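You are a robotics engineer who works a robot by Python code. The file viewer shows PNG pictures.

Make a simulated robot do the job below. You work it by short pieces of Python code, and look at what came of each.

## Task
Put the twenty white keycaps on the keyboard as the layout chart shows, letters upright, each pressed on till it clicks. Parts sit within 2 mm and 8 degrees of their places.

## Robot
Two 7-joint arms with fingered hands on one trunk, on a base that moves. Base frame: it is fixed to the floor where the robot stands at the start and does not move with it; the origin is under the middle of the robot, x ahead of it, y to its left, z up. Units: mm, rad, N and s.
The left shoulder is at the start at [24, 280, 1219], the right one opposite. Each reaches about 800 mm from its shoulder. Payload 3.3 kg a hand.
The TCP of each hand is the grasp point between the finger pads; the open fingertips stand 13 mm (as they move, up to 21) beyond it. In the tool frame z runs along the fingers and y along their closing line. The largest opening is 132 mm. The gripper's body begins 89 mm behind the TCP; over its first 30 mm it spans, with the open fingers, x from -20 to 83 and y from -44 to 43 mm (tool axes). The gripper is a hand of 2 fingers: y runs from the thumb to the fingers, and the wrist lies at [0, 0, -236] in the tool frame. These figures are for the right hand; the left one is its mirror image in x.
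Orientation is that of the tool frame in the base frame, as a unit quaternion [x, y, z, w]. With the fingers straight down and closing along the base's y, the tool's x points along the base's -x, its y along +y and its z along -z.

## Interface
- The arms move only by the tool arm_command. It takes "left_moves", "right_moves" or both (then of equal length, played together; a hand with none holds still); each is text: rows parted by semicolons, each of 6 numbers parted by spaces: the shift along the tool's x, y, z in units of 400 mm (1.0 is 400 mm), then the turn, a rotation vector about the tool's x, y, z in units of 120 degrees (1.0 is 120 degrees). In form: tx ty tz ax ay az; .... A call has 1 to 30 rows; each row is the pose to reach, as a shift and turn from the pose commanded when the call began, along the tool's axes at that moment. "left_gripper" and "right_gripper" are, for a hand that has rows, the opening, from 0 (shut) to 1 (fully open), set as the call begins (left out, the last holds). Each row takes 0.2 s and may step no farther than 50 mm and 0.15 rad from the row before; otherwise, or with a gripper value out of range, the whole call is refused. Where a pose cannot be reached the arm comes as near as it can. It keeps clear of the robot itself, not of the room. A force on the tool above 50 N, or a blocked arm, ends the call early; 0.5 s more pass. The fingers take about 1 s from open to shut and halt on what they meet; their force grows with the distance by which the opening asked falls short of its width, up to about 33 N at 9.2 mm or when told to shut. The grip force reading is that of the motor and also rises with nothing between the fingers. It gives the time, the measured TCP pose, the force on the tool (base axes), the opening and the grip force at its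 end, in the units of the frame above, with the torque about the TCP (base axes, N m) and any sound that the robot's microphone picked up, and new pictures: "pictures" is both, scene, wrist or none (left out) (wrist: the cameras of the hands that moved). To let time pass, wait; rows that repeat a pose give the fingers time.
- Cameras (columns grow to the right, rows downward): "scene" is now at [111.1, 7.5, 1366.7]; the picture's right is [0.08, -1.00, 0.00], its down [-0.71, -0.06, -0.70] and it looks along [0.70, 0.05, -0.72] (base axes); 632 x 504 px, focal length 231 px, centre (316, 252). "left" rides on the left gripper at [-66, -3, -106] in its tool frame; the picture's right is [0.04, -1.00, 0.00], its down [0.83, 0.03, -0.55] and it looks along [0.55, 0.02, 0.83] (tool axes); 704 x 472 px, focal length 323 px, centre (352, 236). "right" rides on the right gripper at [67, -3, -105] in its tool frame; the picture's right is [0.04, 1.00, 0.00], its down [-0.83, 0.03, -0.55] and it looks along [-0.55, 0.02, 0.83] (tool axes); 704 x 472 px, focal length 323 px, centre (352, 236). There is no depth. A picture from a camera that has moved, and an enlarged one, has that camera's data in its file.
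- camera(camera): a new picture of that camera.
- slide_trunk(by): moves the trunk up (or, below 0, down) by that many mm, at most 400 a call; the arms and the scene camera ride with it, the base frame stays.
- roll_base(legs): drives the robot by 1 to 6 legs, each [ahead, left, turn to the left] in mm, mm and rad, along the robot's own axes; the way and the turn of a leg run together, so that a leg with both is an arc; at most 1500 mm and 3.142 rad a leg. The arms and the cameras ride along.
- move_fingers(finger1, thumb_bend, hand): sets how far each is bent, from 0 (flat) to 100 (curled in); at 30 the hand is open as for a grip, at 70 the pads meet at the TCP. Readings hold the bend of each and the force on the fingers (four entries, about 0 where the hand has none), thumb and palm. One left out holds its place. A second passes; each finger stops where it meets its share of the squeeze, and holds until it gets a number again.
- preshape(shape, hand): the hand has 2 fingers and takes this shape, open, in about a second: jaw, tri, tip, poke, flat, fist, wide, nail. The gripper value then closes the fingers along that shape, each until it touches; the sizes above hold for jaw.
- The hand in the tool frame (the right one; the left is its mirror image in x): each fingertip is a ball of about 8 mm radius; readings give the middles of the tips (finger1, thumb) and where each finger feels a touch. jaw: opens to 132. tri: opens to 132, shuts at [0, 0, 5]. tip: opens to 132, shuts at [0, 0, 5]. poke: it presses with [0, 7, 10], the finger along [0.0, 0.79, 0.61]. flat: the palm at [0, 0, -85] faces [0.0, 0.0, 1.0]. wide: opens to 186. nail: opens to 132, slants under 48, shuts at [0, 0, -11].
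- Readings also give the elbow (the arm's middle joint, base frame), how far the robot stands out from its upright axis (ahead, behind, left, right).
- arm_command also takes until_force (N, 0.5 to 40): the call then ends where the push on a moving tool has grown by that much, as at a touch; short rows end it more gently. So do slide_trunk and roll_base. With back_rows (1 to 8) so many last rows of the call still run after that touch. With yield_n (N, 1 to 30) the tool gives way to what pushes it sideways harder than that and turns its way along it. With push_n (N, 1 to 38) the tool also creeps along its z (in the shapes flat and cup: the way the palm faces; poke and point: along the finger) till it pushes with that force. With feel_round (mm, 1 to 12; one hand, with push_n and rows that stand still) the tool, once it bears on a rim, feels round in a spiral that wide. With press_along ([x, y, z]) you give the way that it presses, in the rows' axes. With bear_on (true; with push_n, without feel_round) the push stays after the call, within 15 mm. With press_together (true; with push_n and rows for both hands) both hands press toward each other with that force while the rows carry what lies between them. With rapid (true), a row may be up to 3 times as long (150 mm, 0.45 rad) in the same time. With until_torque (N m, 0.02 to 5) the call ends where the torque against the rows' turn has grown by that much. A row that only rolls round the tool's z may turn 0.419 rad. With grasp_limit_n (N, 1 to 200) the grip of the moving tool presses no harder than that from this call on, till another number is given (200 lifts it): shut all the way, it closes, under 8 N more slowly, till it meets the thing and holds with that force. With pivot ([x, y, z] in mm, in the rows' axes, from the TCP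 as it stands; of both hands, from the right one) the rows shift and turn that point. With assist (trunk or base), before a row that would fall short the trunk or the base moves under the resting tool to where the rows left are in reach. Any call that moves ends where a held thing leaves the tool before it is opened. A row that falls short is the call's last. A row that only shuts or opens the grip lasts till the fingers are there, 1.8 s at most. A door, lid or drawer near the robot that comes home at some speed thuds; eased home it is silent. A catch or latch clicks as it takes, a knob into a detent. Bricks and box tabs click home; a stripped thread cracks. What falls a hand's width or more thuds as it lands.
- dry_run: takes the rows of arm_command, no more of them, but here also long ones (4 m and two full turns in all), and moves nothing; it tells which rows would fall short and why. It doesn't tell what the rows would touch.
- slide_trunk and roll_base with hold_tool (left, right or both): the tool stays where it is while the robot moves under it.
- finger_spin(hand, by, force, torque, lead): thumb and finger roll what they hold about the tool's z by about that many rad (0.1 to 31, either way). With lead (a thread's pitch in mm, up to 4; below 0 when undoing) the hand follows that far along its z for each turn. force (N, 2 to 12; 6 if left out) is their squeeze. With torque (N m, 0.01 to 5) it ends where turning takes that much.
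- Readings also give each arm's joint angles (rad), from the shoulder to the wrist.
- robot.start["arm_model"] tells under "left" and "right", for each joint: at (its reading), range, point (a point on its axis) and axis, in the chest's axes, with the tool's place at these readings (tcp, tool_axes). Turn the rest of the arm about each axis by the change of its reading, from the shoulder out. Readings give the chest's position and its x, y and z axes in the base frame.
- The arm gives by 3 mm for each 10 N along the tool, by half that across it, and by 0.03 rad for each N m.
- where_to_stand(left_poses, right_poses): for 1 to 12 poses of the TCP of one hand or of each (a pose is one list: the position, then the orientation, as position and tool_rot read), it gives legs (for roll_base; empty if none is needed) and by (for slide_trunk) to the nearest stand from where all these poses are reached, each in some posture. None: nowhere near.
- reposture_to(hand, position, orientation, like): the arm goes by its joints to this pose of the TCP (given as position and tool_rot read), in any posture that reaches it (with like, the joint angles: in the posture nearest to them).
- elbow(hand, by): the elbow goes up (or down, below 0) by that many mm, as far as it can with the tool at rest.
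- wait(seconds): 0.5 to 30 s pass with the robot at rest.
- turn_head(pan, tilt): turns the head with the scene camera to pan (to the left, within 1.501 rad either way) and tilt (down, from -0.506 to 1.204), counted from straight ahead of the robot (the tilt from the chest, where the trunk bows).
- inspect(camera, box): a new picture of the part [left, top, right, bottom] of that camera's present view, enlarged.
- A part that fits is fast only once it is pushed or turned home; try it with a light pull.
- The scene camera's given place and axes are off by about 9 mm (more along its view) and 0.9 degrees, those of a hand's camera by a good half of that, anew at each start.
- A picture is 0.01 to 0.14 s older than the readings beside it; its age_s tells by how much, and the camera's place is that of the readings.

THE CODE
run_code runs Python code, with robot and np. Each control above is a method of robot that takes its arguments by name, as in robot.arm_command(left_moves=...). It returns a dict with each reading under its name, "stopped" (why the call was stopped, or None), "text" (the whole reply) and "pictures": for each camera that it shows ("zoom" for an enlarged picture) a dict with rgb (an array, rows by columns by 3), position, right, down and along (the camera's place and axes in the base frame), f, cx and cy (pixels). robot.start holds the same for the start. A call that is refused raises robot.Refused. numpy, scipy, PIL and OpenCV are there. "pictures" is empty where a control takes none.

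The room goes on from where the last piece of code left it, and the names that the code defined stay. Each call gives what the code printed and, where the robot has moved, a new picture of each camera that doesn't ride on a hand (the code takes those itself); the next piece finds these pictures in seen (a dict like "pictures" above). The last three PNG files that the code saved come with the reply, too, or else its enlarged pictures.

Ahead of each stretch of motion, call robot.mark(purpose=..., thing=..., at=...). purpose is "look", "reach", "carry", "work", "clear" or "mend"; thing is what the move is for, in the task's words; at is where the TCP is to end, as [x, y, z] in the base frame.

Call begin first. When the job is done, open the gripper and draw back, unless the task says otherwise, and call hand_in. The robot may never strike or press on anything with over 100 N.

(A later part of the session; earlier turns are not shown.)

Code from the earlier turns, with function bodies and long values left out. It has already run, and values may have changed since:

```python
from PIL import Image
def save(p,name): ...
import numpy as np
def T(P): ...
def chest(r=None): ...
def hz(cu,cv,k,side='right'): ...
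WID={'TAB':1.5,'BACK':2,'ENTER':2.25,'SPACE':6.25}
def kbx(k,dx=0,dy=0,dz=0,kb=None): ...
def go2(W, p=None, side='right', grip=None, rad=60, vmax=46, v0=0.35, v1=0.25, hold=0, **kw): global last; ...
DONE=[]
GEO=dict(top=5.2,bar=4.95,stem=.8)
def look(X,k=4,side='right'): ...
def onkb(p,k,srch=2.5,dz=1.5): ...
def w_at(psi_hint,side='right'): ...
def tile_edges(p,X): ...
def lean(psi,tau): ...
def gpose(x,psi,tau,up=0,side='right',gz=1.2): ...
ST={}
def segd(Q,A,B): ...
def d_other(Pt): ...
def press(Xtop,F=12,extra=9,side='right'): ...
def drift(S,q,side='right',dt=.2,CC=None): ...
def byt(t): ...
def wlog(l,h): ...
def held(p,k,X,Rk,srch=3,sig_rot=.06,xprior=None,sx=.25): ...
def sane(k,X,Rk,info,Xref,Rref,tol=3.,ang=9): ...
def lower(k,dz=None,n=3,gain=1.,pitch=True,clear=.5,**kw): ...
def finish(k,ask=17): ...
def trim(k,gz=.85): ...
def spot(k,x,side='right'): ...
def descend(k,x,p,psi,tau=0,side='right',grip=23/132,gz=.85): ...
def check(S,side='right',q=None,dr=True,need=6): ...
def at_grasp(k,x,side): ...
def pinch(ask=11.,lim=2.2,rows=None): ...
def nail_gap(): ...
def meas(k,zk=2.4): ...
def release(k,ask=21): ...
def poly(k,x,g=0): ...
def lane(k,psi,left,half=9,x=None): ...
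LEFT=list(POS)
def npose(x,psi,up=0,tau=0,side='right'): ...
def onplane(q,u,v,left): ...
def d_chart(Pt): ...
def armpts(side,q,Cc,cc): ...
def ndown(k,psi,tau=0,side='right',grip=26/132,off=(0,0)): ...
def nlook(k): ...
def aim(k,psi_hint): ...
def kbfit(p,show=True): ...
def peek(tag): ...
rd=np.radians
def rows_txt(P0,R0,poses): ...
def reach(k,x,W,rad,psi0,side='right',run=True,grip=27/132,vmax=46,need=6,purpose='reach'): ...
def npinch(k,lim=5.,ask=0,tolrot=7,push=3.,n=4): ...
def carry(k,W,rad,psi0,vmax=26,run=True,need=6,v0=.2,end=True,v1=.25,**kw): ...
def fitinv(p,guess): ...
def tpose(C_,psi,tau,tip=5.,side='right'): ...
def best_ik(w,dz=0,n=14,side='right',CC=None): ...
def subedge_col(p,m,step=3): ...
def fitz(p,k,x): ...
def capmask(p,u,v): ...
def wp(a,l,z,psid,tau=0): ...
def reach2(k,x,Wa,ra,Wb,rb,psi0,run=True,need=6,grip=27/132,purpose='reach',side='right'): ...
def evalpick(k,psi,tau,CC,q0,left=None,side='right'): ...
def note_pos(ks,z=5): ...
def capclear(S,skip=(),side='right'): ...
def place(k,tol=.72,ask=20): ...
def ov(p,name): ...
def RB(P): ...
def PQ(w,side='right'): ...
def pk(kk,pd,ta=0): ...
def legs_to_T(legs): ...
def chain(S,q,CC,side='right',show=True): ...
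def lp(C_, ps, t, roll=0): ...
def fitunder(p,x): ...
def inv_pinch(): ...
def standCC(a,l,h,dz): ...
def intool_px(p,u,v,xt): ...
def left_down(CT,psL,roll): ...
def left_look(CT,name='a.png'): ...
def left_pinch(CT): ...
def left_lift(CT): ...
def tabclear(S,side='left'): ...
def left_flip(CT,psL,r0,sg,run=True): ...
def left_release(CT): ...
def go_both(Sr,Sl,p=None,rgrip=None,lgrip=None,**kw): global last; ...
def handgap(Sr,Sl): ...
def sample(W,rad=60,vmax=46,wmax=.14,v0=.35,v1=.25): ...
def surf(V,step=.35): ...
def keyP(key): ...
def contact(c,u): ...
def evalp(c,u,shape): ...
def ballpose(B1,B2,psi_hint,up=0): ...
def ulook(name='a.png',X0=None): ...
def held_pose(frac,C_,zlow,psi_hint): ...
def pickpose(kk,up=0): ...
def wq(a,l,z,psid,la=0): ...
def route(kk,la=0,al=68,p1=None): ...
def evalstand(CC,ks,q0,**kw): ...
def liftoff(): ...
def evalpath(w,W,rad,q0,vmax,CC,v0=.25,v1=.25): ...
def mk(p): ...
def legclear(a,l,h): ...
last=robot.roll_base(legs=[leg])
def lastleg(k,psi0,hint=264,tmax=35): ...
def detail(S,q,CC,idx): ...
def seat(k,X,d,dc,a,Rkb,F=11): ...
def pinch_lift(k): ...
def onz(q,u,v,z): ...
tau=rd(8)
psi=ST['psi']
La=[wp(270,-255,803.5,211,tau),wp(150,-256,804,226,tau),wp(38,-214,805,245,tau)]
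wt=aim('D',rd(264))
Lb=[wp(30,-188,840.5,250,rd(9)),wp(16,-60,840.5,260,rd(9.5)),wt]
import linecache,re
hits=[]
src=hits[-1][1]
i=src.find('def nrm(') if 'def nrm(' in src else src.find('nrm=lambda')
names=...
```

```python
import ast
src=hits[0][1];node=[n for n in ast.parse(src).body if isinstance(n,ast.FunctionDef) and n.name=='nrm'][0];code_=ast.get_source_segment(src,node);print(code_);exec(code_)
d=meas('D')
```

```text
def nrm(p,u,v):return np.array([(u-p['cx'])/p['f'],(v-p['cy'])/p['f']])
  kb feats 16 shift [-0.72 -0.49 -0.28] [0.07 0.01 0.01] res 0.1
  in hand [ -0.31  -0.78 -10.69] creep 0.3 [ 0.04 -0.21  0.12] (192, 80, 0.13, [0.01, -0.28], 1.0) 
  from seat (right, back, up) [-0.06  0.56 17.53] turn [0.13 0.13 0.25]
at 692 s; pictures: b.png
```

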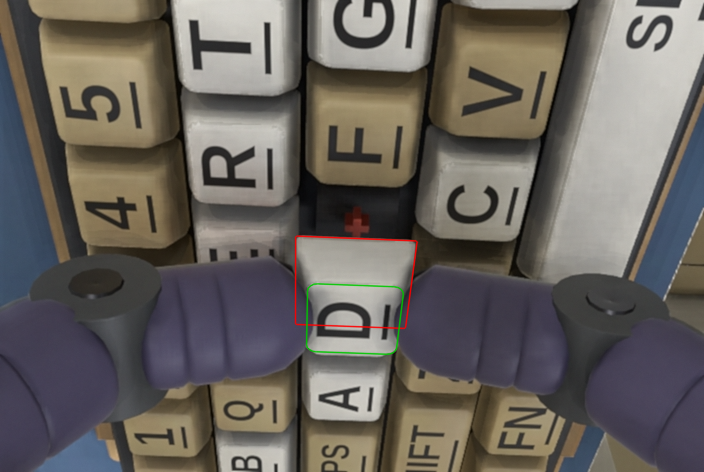

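```python
place('D');print(DONE,LEFT)
```

```text
aim dz 10.3 shift [1.2  0.53 7.11] turn [0.04 0.   0.25]
t 692.8 stop None pos [523.6 160.5 833. ] T [ -0.17  62.94 833.  ] F [-0.4, -0.6, -0.1] open 12.5 grip 2.3
    ["right joints allow a turn about the tool's z of: [3.491, -3.491]"]
  tips [[0.2, 13.4, -10.7], [-0.4, -16.1, -11.9]] [[-0.2, 5.9, -9.6], [0.6, -8.0, -9.9]] [1.3, 0.0, 0.0, 0.1, 1.1, 0.0]
  kb feats 14 shift [-0.09  0.46  0.  ] [ 0.11  0.01 -0.01] res 0.12
  in hand [ -0.23  -0.79 -10.79] creep 0.02 [-0.15  0.24 -0.05] (192, 103, 0.17, [0.02, 0.09], 1.0) 
  from seat (right, back, up) [-0.14 -0.95 10.26] turn [-0.11 -0.15 -0.17]
  aim dz 10.1 shift [ 0.15 -0.85  0.17] turn [-0.03 -0.   -0.17]
t 693.3 stop None pos [524.  160.7 833.3] T [  0.21  63.18 833.3 ] F [-0.1, 0.1, 0.0] open 12.5 grip 2.4
    ["right joints allow a turn about the tool's z of: [3.491, -3.491]"]
  tips [[0.2, 13.4, -10.7], [-0.4, -16.1, -11.9]] [[0.2, 5.4, -9.4], [0.1, -9.0, -10.0]] [1.3, 0.0, 0.1, 0.1, 1.1, 0.0]
  kb feats 15 shift [-1.02  0.28  0.17] [ 0.16  0.   -0.02] res 0.1
  in hand [ -0.23  -0.79 -10.78] creep -0.0 [ 0.01 -0.    0.  ] (192, 106, 0.17, [0.02, 0.09], 1.0) 
  from seat (right, back, up) [ 0.38 -0.97 10.09] turn [-0.1  -0.15 -0.16]
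  aim dz 10.1 shift [-0.34 -0.88  0.07] turn [-0.03 -0.   -0.16]
t 693.8 stop None pos [526.9 159.4 832.6] T [  3.23  62.17 832.6 ] F [-0.3, 0.1, -1.1] open 12.5 grip 2.3
    ["right joints allow a turn about the tool's z of: [3.491, -3.491]"]
  tips [[0.2, 13.4, -10.7], [-0.4, -16.1, -11.9]] [[0.3, 5.7, -9.3], [0.4, -8.4, -9.5]] [1.2, 0.0, 0.1, 0.1, 1.2, 0.1]
  kb feats 15 shift [-0.42 -0.66 -0.66] [0.09 0.04 0.07] res 0.1
  in hand [ -0.25  -0.79 -10.75] creep 0.0 [-0.03 -0.05  0.01] (192, 105, 0.17, [0.01, 0.02], 1.0) 
  from seat (right, back, up) [0.36 0.21 9.98] turn [-0.14 -0.14  0.38]
  gap 1.0
t 694.8 stop None pos [526.8 159.4 832.6] T [  3.13  62.16 832.6 ] F [-0.4, 0.2, -0.3] open 19.6 grip 0.1
    ["right joints allow a turn about the tool's z of: [3.491, -3.491]"]
  tips [[-0.3, 17.3, -10.8], [0.0, -18.5, -12.0]] None
  kb feats 17 shift [-0.52 -0.37 -0.61] [0.07 0.07 0.04] res 0.12
  in tool [ 1.2  -0.53 -2.52] (192, 111, 0.07, [-0.15, 0.01], 1.0) | top from seat [0.61 0.21 1.66] if centred [-0.01  0.18  0.93] turn [ 0.17  0.15 -0.02]
t 695.8 stop None pos [526.4 160.3 836.7] T [  2.64  63.02 836.7 ] F [0.1, 0.3, 0.8] open 19.7 grip 0.2
    ["right joints allow a turn about the tool's z of: [4.189, -4.014]"]
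t 698.7 stop stopped in row 8 (right hand): the force on the tool changed by as much as was asked; the commanded pose now lies on the row's line, as far along as the tool got pos [525.1 158.8 829. ] T [  1.49  61.39 829.  ] F [-0.3, 0.7, 2.9] open 0.0 grip 14.6
    ["right joints allow a turn about the tool's z of: [3.665, -4.014]", 'heard: snap', "stopped in row 8 (right hand): the force on the tool changed by as much as was asked; the commanded pose now lies on the row's line, as far along as the tool got"]
  CLICK D 20
['Y', 'SPACE', 'N', 'B', 'S', 'G', 'BACK', 'W', 'R', 'TAB', 'K', 'T', 'U', 'C', 'L', 'E', 'ENTER', 'A', 'H', 'D'] []
at 699 s; pictures: scene, b.png, a.png
```

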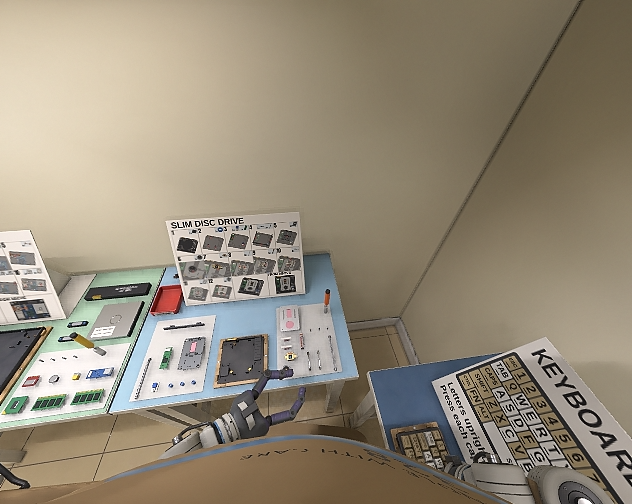

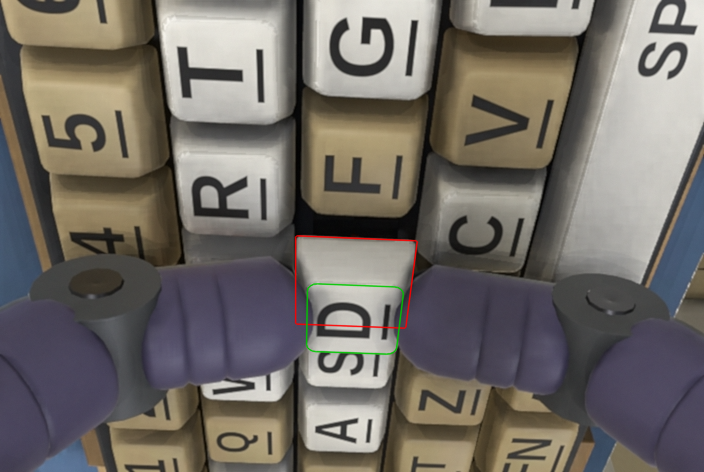

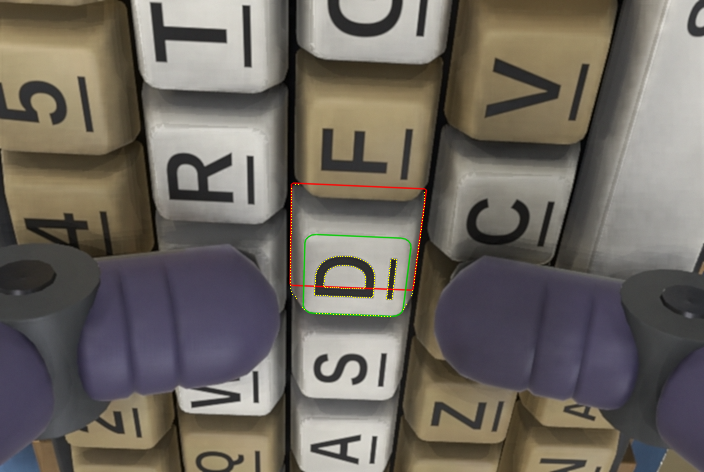

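```python
w0=w_at(rd(264));CC=chest();q0=np.array(last['right_joint angles'])
Wc=[np.r_[w0[:2],850,w0[3:]],wp(3,0,872,264,rd(8))]
Wd=[wp(0,-110,892,264,rd(6)),wp(-15,-260,930,264,rd(0))]
S=sample([w0]+Wc,rad=12,vmax=30);q1=chain(S,q0,CC);chain(sample([Wc[-1]]+Wd,rad=50),q1,CC)
check(S,need=8);assert ST['ok']
robot.mark(purpose='clear',thing='keyboard',at=[float(v) for v in Wd[-1][:3]])
r=go2(Wc,p=hz(0,0,1),grip=44/132,rad=12,psi0=rd(264),vmax=30,v0=.5,grasp_limit_n=15)
Hh=hz(352,236,1);save(Hh,'a.png');Xk,Rkb,F=kbfit(Hh)
```

```text
n 6 q [-0.49  0.92 -1.29  2.33  0.97 -1.1  -1.3 ] elbow [ 199. -150. 1199.] arm 61 at 0 hand [ 60. 352.] table 95 err 0.0 margin 0.18
  n 9 q [-1.07  0.91 -1.55  2.09  1.35 -0.46 -1.32] elbow [ 179. -238. 1281.] arm 83 at 0 hand [ 78. 352.] table 132 err 0.0 margin 0.08
rows 6 hand to chart 60 at 0 to wall 352 | sim q [-0.49  0.92 -1.29  2.33  0.97 -1.1  -1.3 ] elbow [ 199.27 -149.64 1198.59] arm clear 61 max err 0.0
    every row is in reach
t 700.7 stop None pos [522.3  98.8 869. ] T [  4.65   1.41 869.  ] F [-0.1, 0.2, -0.4] open 41.7 grip 0.0
    ["right joints allow a turn about the tool's z of: [4.363, -1.745]"]
    n 5 err [ 1.78  1.24 -3.  ] [-0.26 -0.14 -0.32] q [-0.48  0.92 -1.31  2.32  1.   -1.09 -1.32] elbow [ 199.31 -143.02 1197.9 ]
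  kb feats 14 shift [-0.87 -0.03  0.07] [0.03 0.03 0.01] res 0.12
at 701 s; pictures: scene, a.png
```

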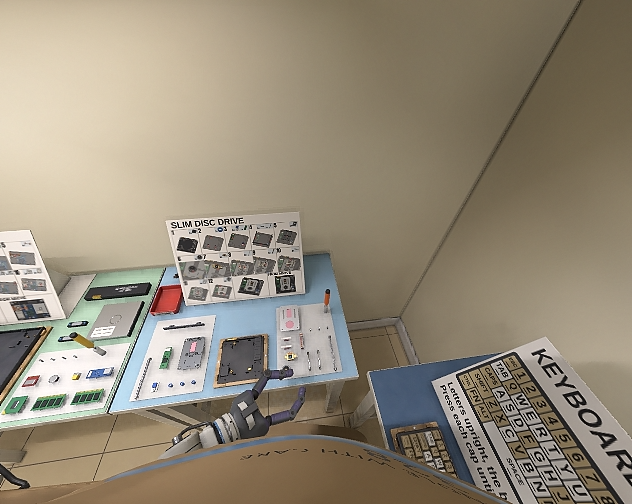

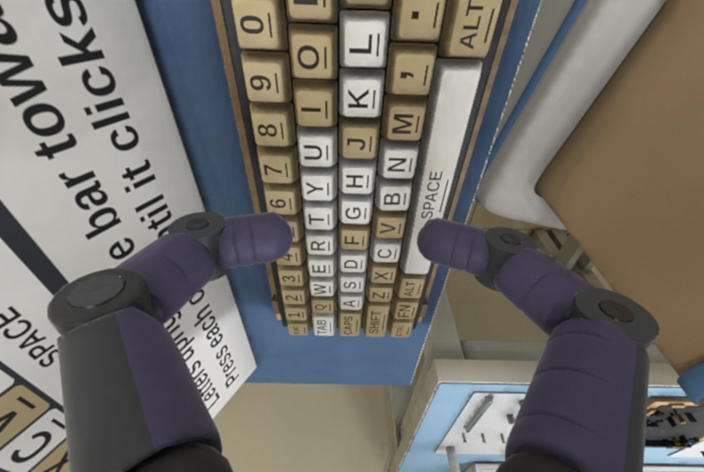

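```python
import io,contextlib
def verify(ks,zk=4):
    out={}
    for kk in ks:
        try:
            buf=io.StringIO()
            with contextlib.redirect_stdout(buf):
                p=look(kbx(kk,dz=GEO['top']),zk if kk not in WID else 2.4);o=onkb(p,kk,dz=0,srch=2)
            X,Rk,d,dc,a,Rkb,Xk,im=o;print(kk,'off',d.round(1),'if centred',dc.round(1),'turn',a.round(1),buf.getvalue().split('(')[1].split(')')[0] if '(' in buf.getvalue() else '');out[kk]=im
        except Exception as e:print(kk,'no fit',type(e).__name__,e)
    return out
V=verify(['TAB','W','E','R','T','Y','U','A','S','D','G','H','K','L','C','B','N','SPACE'])
Z1=hz(352,250,2.6);Image.fromarray(Z1['rgb']).rotate(-90,expand=True).save('a.png')
Z2=hz(372,110,2.1);Image.fromarray(Z2['rgb']).rotate(-90,expand=True).save('b.png')
```

```text
TAB off [-0.6  0.1 -0.4] if centred [0.  0.  0.1] turn [-0.7 -0.1 -0.1] 401, 69, 0.12, [0.02, 0.29], 0.97
W off [0.2 0.  0.3] if centred [0.  0.  0.1] turn [-0.4 -0.3  0.4] 251, 62, 0.12, [-0.28, 0.18], 0.99
E off [-0.7  0.  -0.6] if centred [-0.  -0.   0.1] turn [ 0.  -1.4  0.4] 209, 67, 0.12, [-0.1, -0.36], 0.99
R off [0.5 0.2 0.6] if centred [0.  0.2 0. ] turn [-1.3 -0.5  0.3] 200, 76, 0.16, [-0.11, 0.35], 1.0
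T off [0.6 0.1 0.7] if centred [ 0.   0.1 -0. ] turn [-0.6 -0.7  0.3] 150, 79, 0.12, [-0.17, 0.04], 1.0
Y off [ 0.6 -0.   0.8] if centred [ 0.   0.1 -0. ] turn [-0.3 -1.1 -0.2] 144, 85, 0.13, [-0.04, -0.11], 1.0
U off [-0.4  0.1 -0.7] if centred [0.  0.  0.1] turn [ 0.2 -0.4 -0.1] 181, 98, 0.09, [-0.2, -0.8], 1.0
A off [ 0.1 -0.1  0. ] if centred [ 0.  -0.1 -0.1] turn [ 0.4 -0.5  0.2] 178, 59, 0.11, [-0.25, 0.04], 0.99
S off [-0.4  0.1 -0.4] if centred [-0.   0.2 -0.1] turn [-0.6 -0.8  0.6] 186, 60, 0.1, [-0.21, -0.07], 0.99
D off [ 1.  -0.   0.7] if centred [ 0.  -0.1 -0.2] turn [0.4 0.  0.2] 192, 83, 0.08, [-0.19, 0.27], 1.0
G off [-0.5 -0.1 -0.7] if centred [ 0.  -0.1 -0.1] turn [ 0.3 -0.2 -0.1] 198, 79, 0.1, [-0.16, -0.24], 0.99
H off [ 0.  -0.1 -0.4] if centred [ 0.  -0.1 -0.4] turn [ 0.3  1.  -0.1] 194, 89, 0.15, [-0.15, -0.35], 1.0
K off [ 0.1 -0.1  0.1] if centred [ 0.  -0.1 -0.1] turn [ 0.4 -0.9  0.1] 179, 163, 0.1, [-0.14, 0.3], 1.0
L off [-0.1  0.1  0.2] if centred [-0.   0.1  0.8] turn [-0.5 -2.2  0.6] 146, 193, 0.19, [0.04, 0.72], 1.0
C off [1.2 0.1 1. ] if centred [ 0.  -0.1 -0.2] turn [ 0.4  0.2 -0.3] 166, 75, 0.11, [-0.2, 0.39], 1.0
B off [0.7 0.2 1. ] if centred [-0.   0.1 -0. ] turn [-0.5 -0.2  2.6] 216, 88, 0.08, [-0.05, 0.36], 0.98
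N off [0.3 0.2 0.7] if centred [-0.   0.1  0.1] turn [-0.   0.1  0.2] 208, 96, 0.13, [-0.17, 0.76], 1.0
SPACE off [0.2 0.1 0.3] if centred [ 0. -0.  0.] turn [ 1.2 -0.   0.5] 599, 328, 0.13, [-0.24, 0.68], 0.97
at 701 s; pictures: a.png, b.png
```

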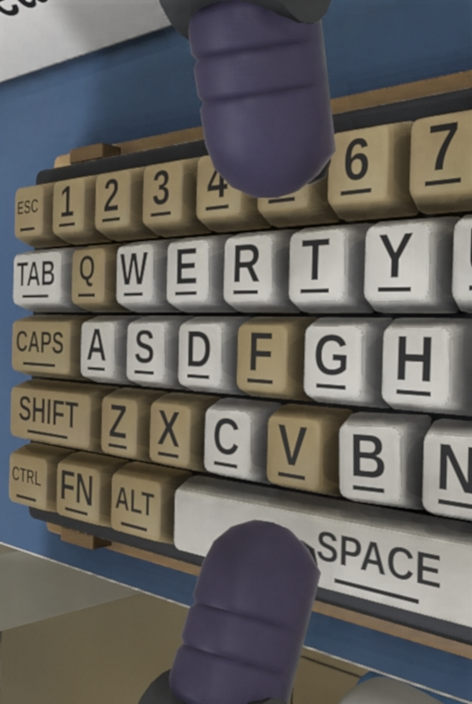

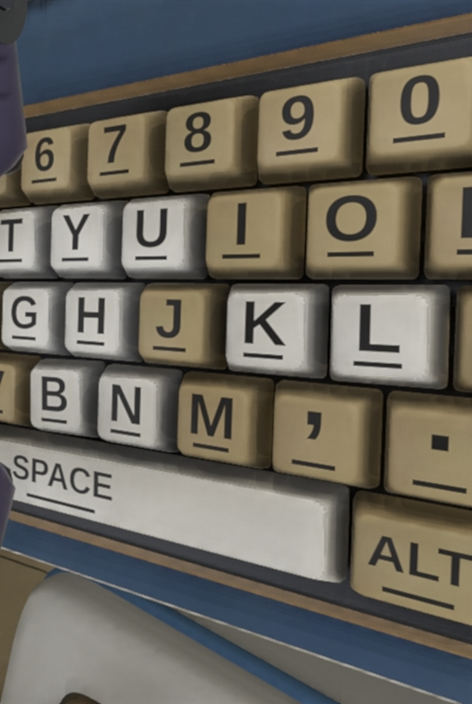

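```python
Wd=[wp(0,-100,890,264,rd(6)),wp(-15,-225,915,264,rd(0))]
w0=w_at(rd(264));check(sample([w0]+Wd,rad=50,vmax=40),need=8);assert ST['ok']
robot.mark(purpose='clear',thing='keyboard',at=[float(v) for v in Wd[-1][:3]])
r=go2(Wd,p=hz(0,0,1),grip=1.,rad=50,psi0=rd(264),vmax=40,v0=.5)
Hh=hz(352,236,1);save(Hh,'a.png')
V=verify(['ENTER','BACK','L','K'],zk=5)
Z1=hz(352,320,2.6);Image.fromarray(Z1['rgb']).rotate(-90,expand=True).save('b.png')
Zs=robot.inspect(camera='scene',box=[385,330,632,504])['pictures']['zoom'];Image.fromarray(Zs['rgb']).save('c.png')
print(last['left_opening'],last['right_opening'],T(last['left_position']),last['right_ft_force'],last['left_ft_force'])
```

```text
rows 9 hand to chart 75 at 0 to wall 351 | sim q [-0.98  0.91 -1.54  2.17  1.34 -0.57 -1.38] elbow [ 181.47 -228.97 1264.78] arm clear 80 max err 0.0
    every row is in reach
t 702.8 stop None pos [ 479.7 -128.7  916.8] T [ -15.21 -229.19  916.8 ] F [0.5, -0.2, -1.3] open 131.3 grip 0.2
    ["right joints allow a turn about the tool's z of: [4.363, -1.571]"]
    n 8 err [-0.62 -4.15  1.8 ] [0.25 0.42 0.38] q [-0.99  0.92 -1.55  2.14  1.32 -0.55 -1.35] elbow [ 181.25 -226.01 1267.  ]
ENTER off [ 0.7 -0.   0.8] if centred [ 0.  0. -0.] turn [-0.4 -0.2 -0.3] 622, 117, 0.11, [0.06, 0.0], 0.98
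BACK off [-0.3  0.1 -0.3] if centred [-0. -0.  0.] turn [-0.4 -0.  -0. ] 557, 111, 0.11, [-0.01, 0.25], 0.98
L off [ 1.9 -0.   1.6] if centred [0.  0.1 0.1] turn [-0.4 -1.3  0.8] 146, 47, 0.12, [-0.29, 0.26], 0.99
K off [-0.9 -0.  -0.7] if centred [-0.  -0.1 -0.1] turn [ 0.3 -0.2 -0.1] 179, 40, 0.09, [-0.31, -0.14], 0.99
31.4 131.3 [-285.81  264.23  918.9 ] [0.5, -0.2, -1.3] [-0.7, 0.5, 0.5]
at 703 s; pictures: scene, a.png, b.png, c.png
```

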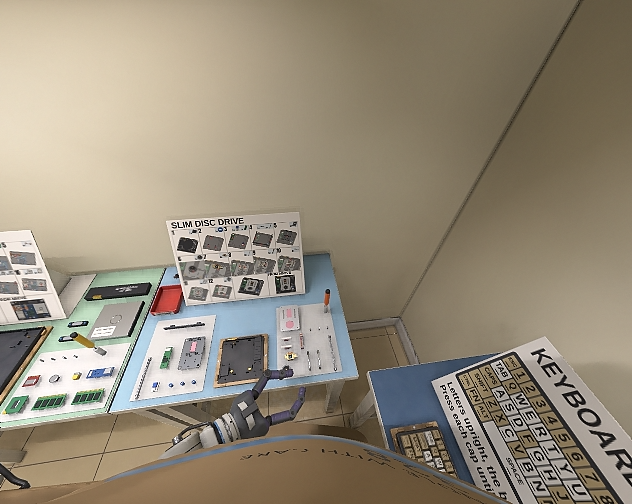

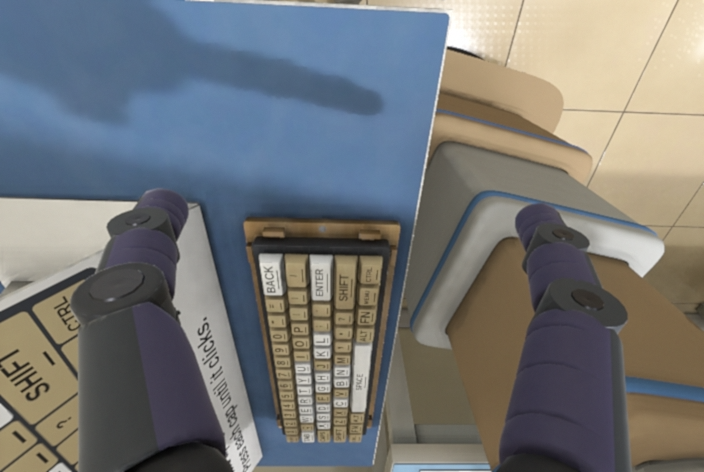

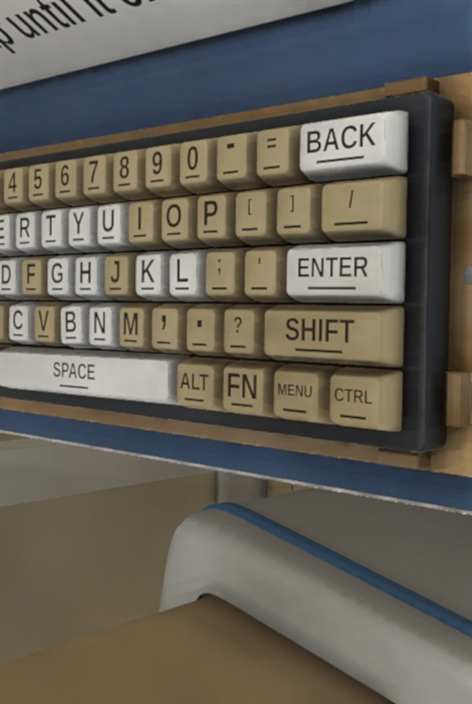

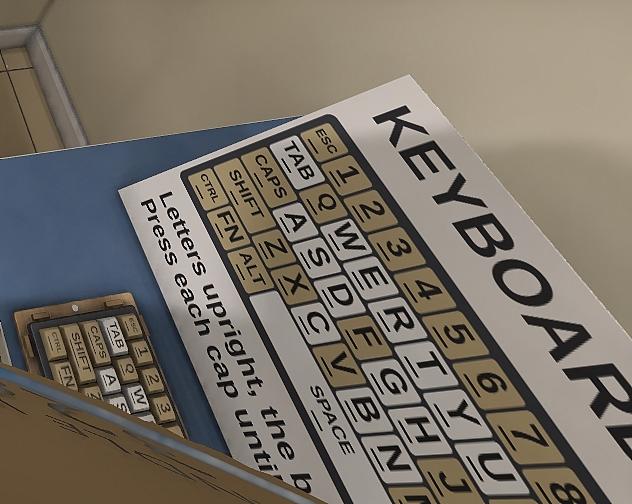

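Request:
hand_in()

```text
Handed in.
```

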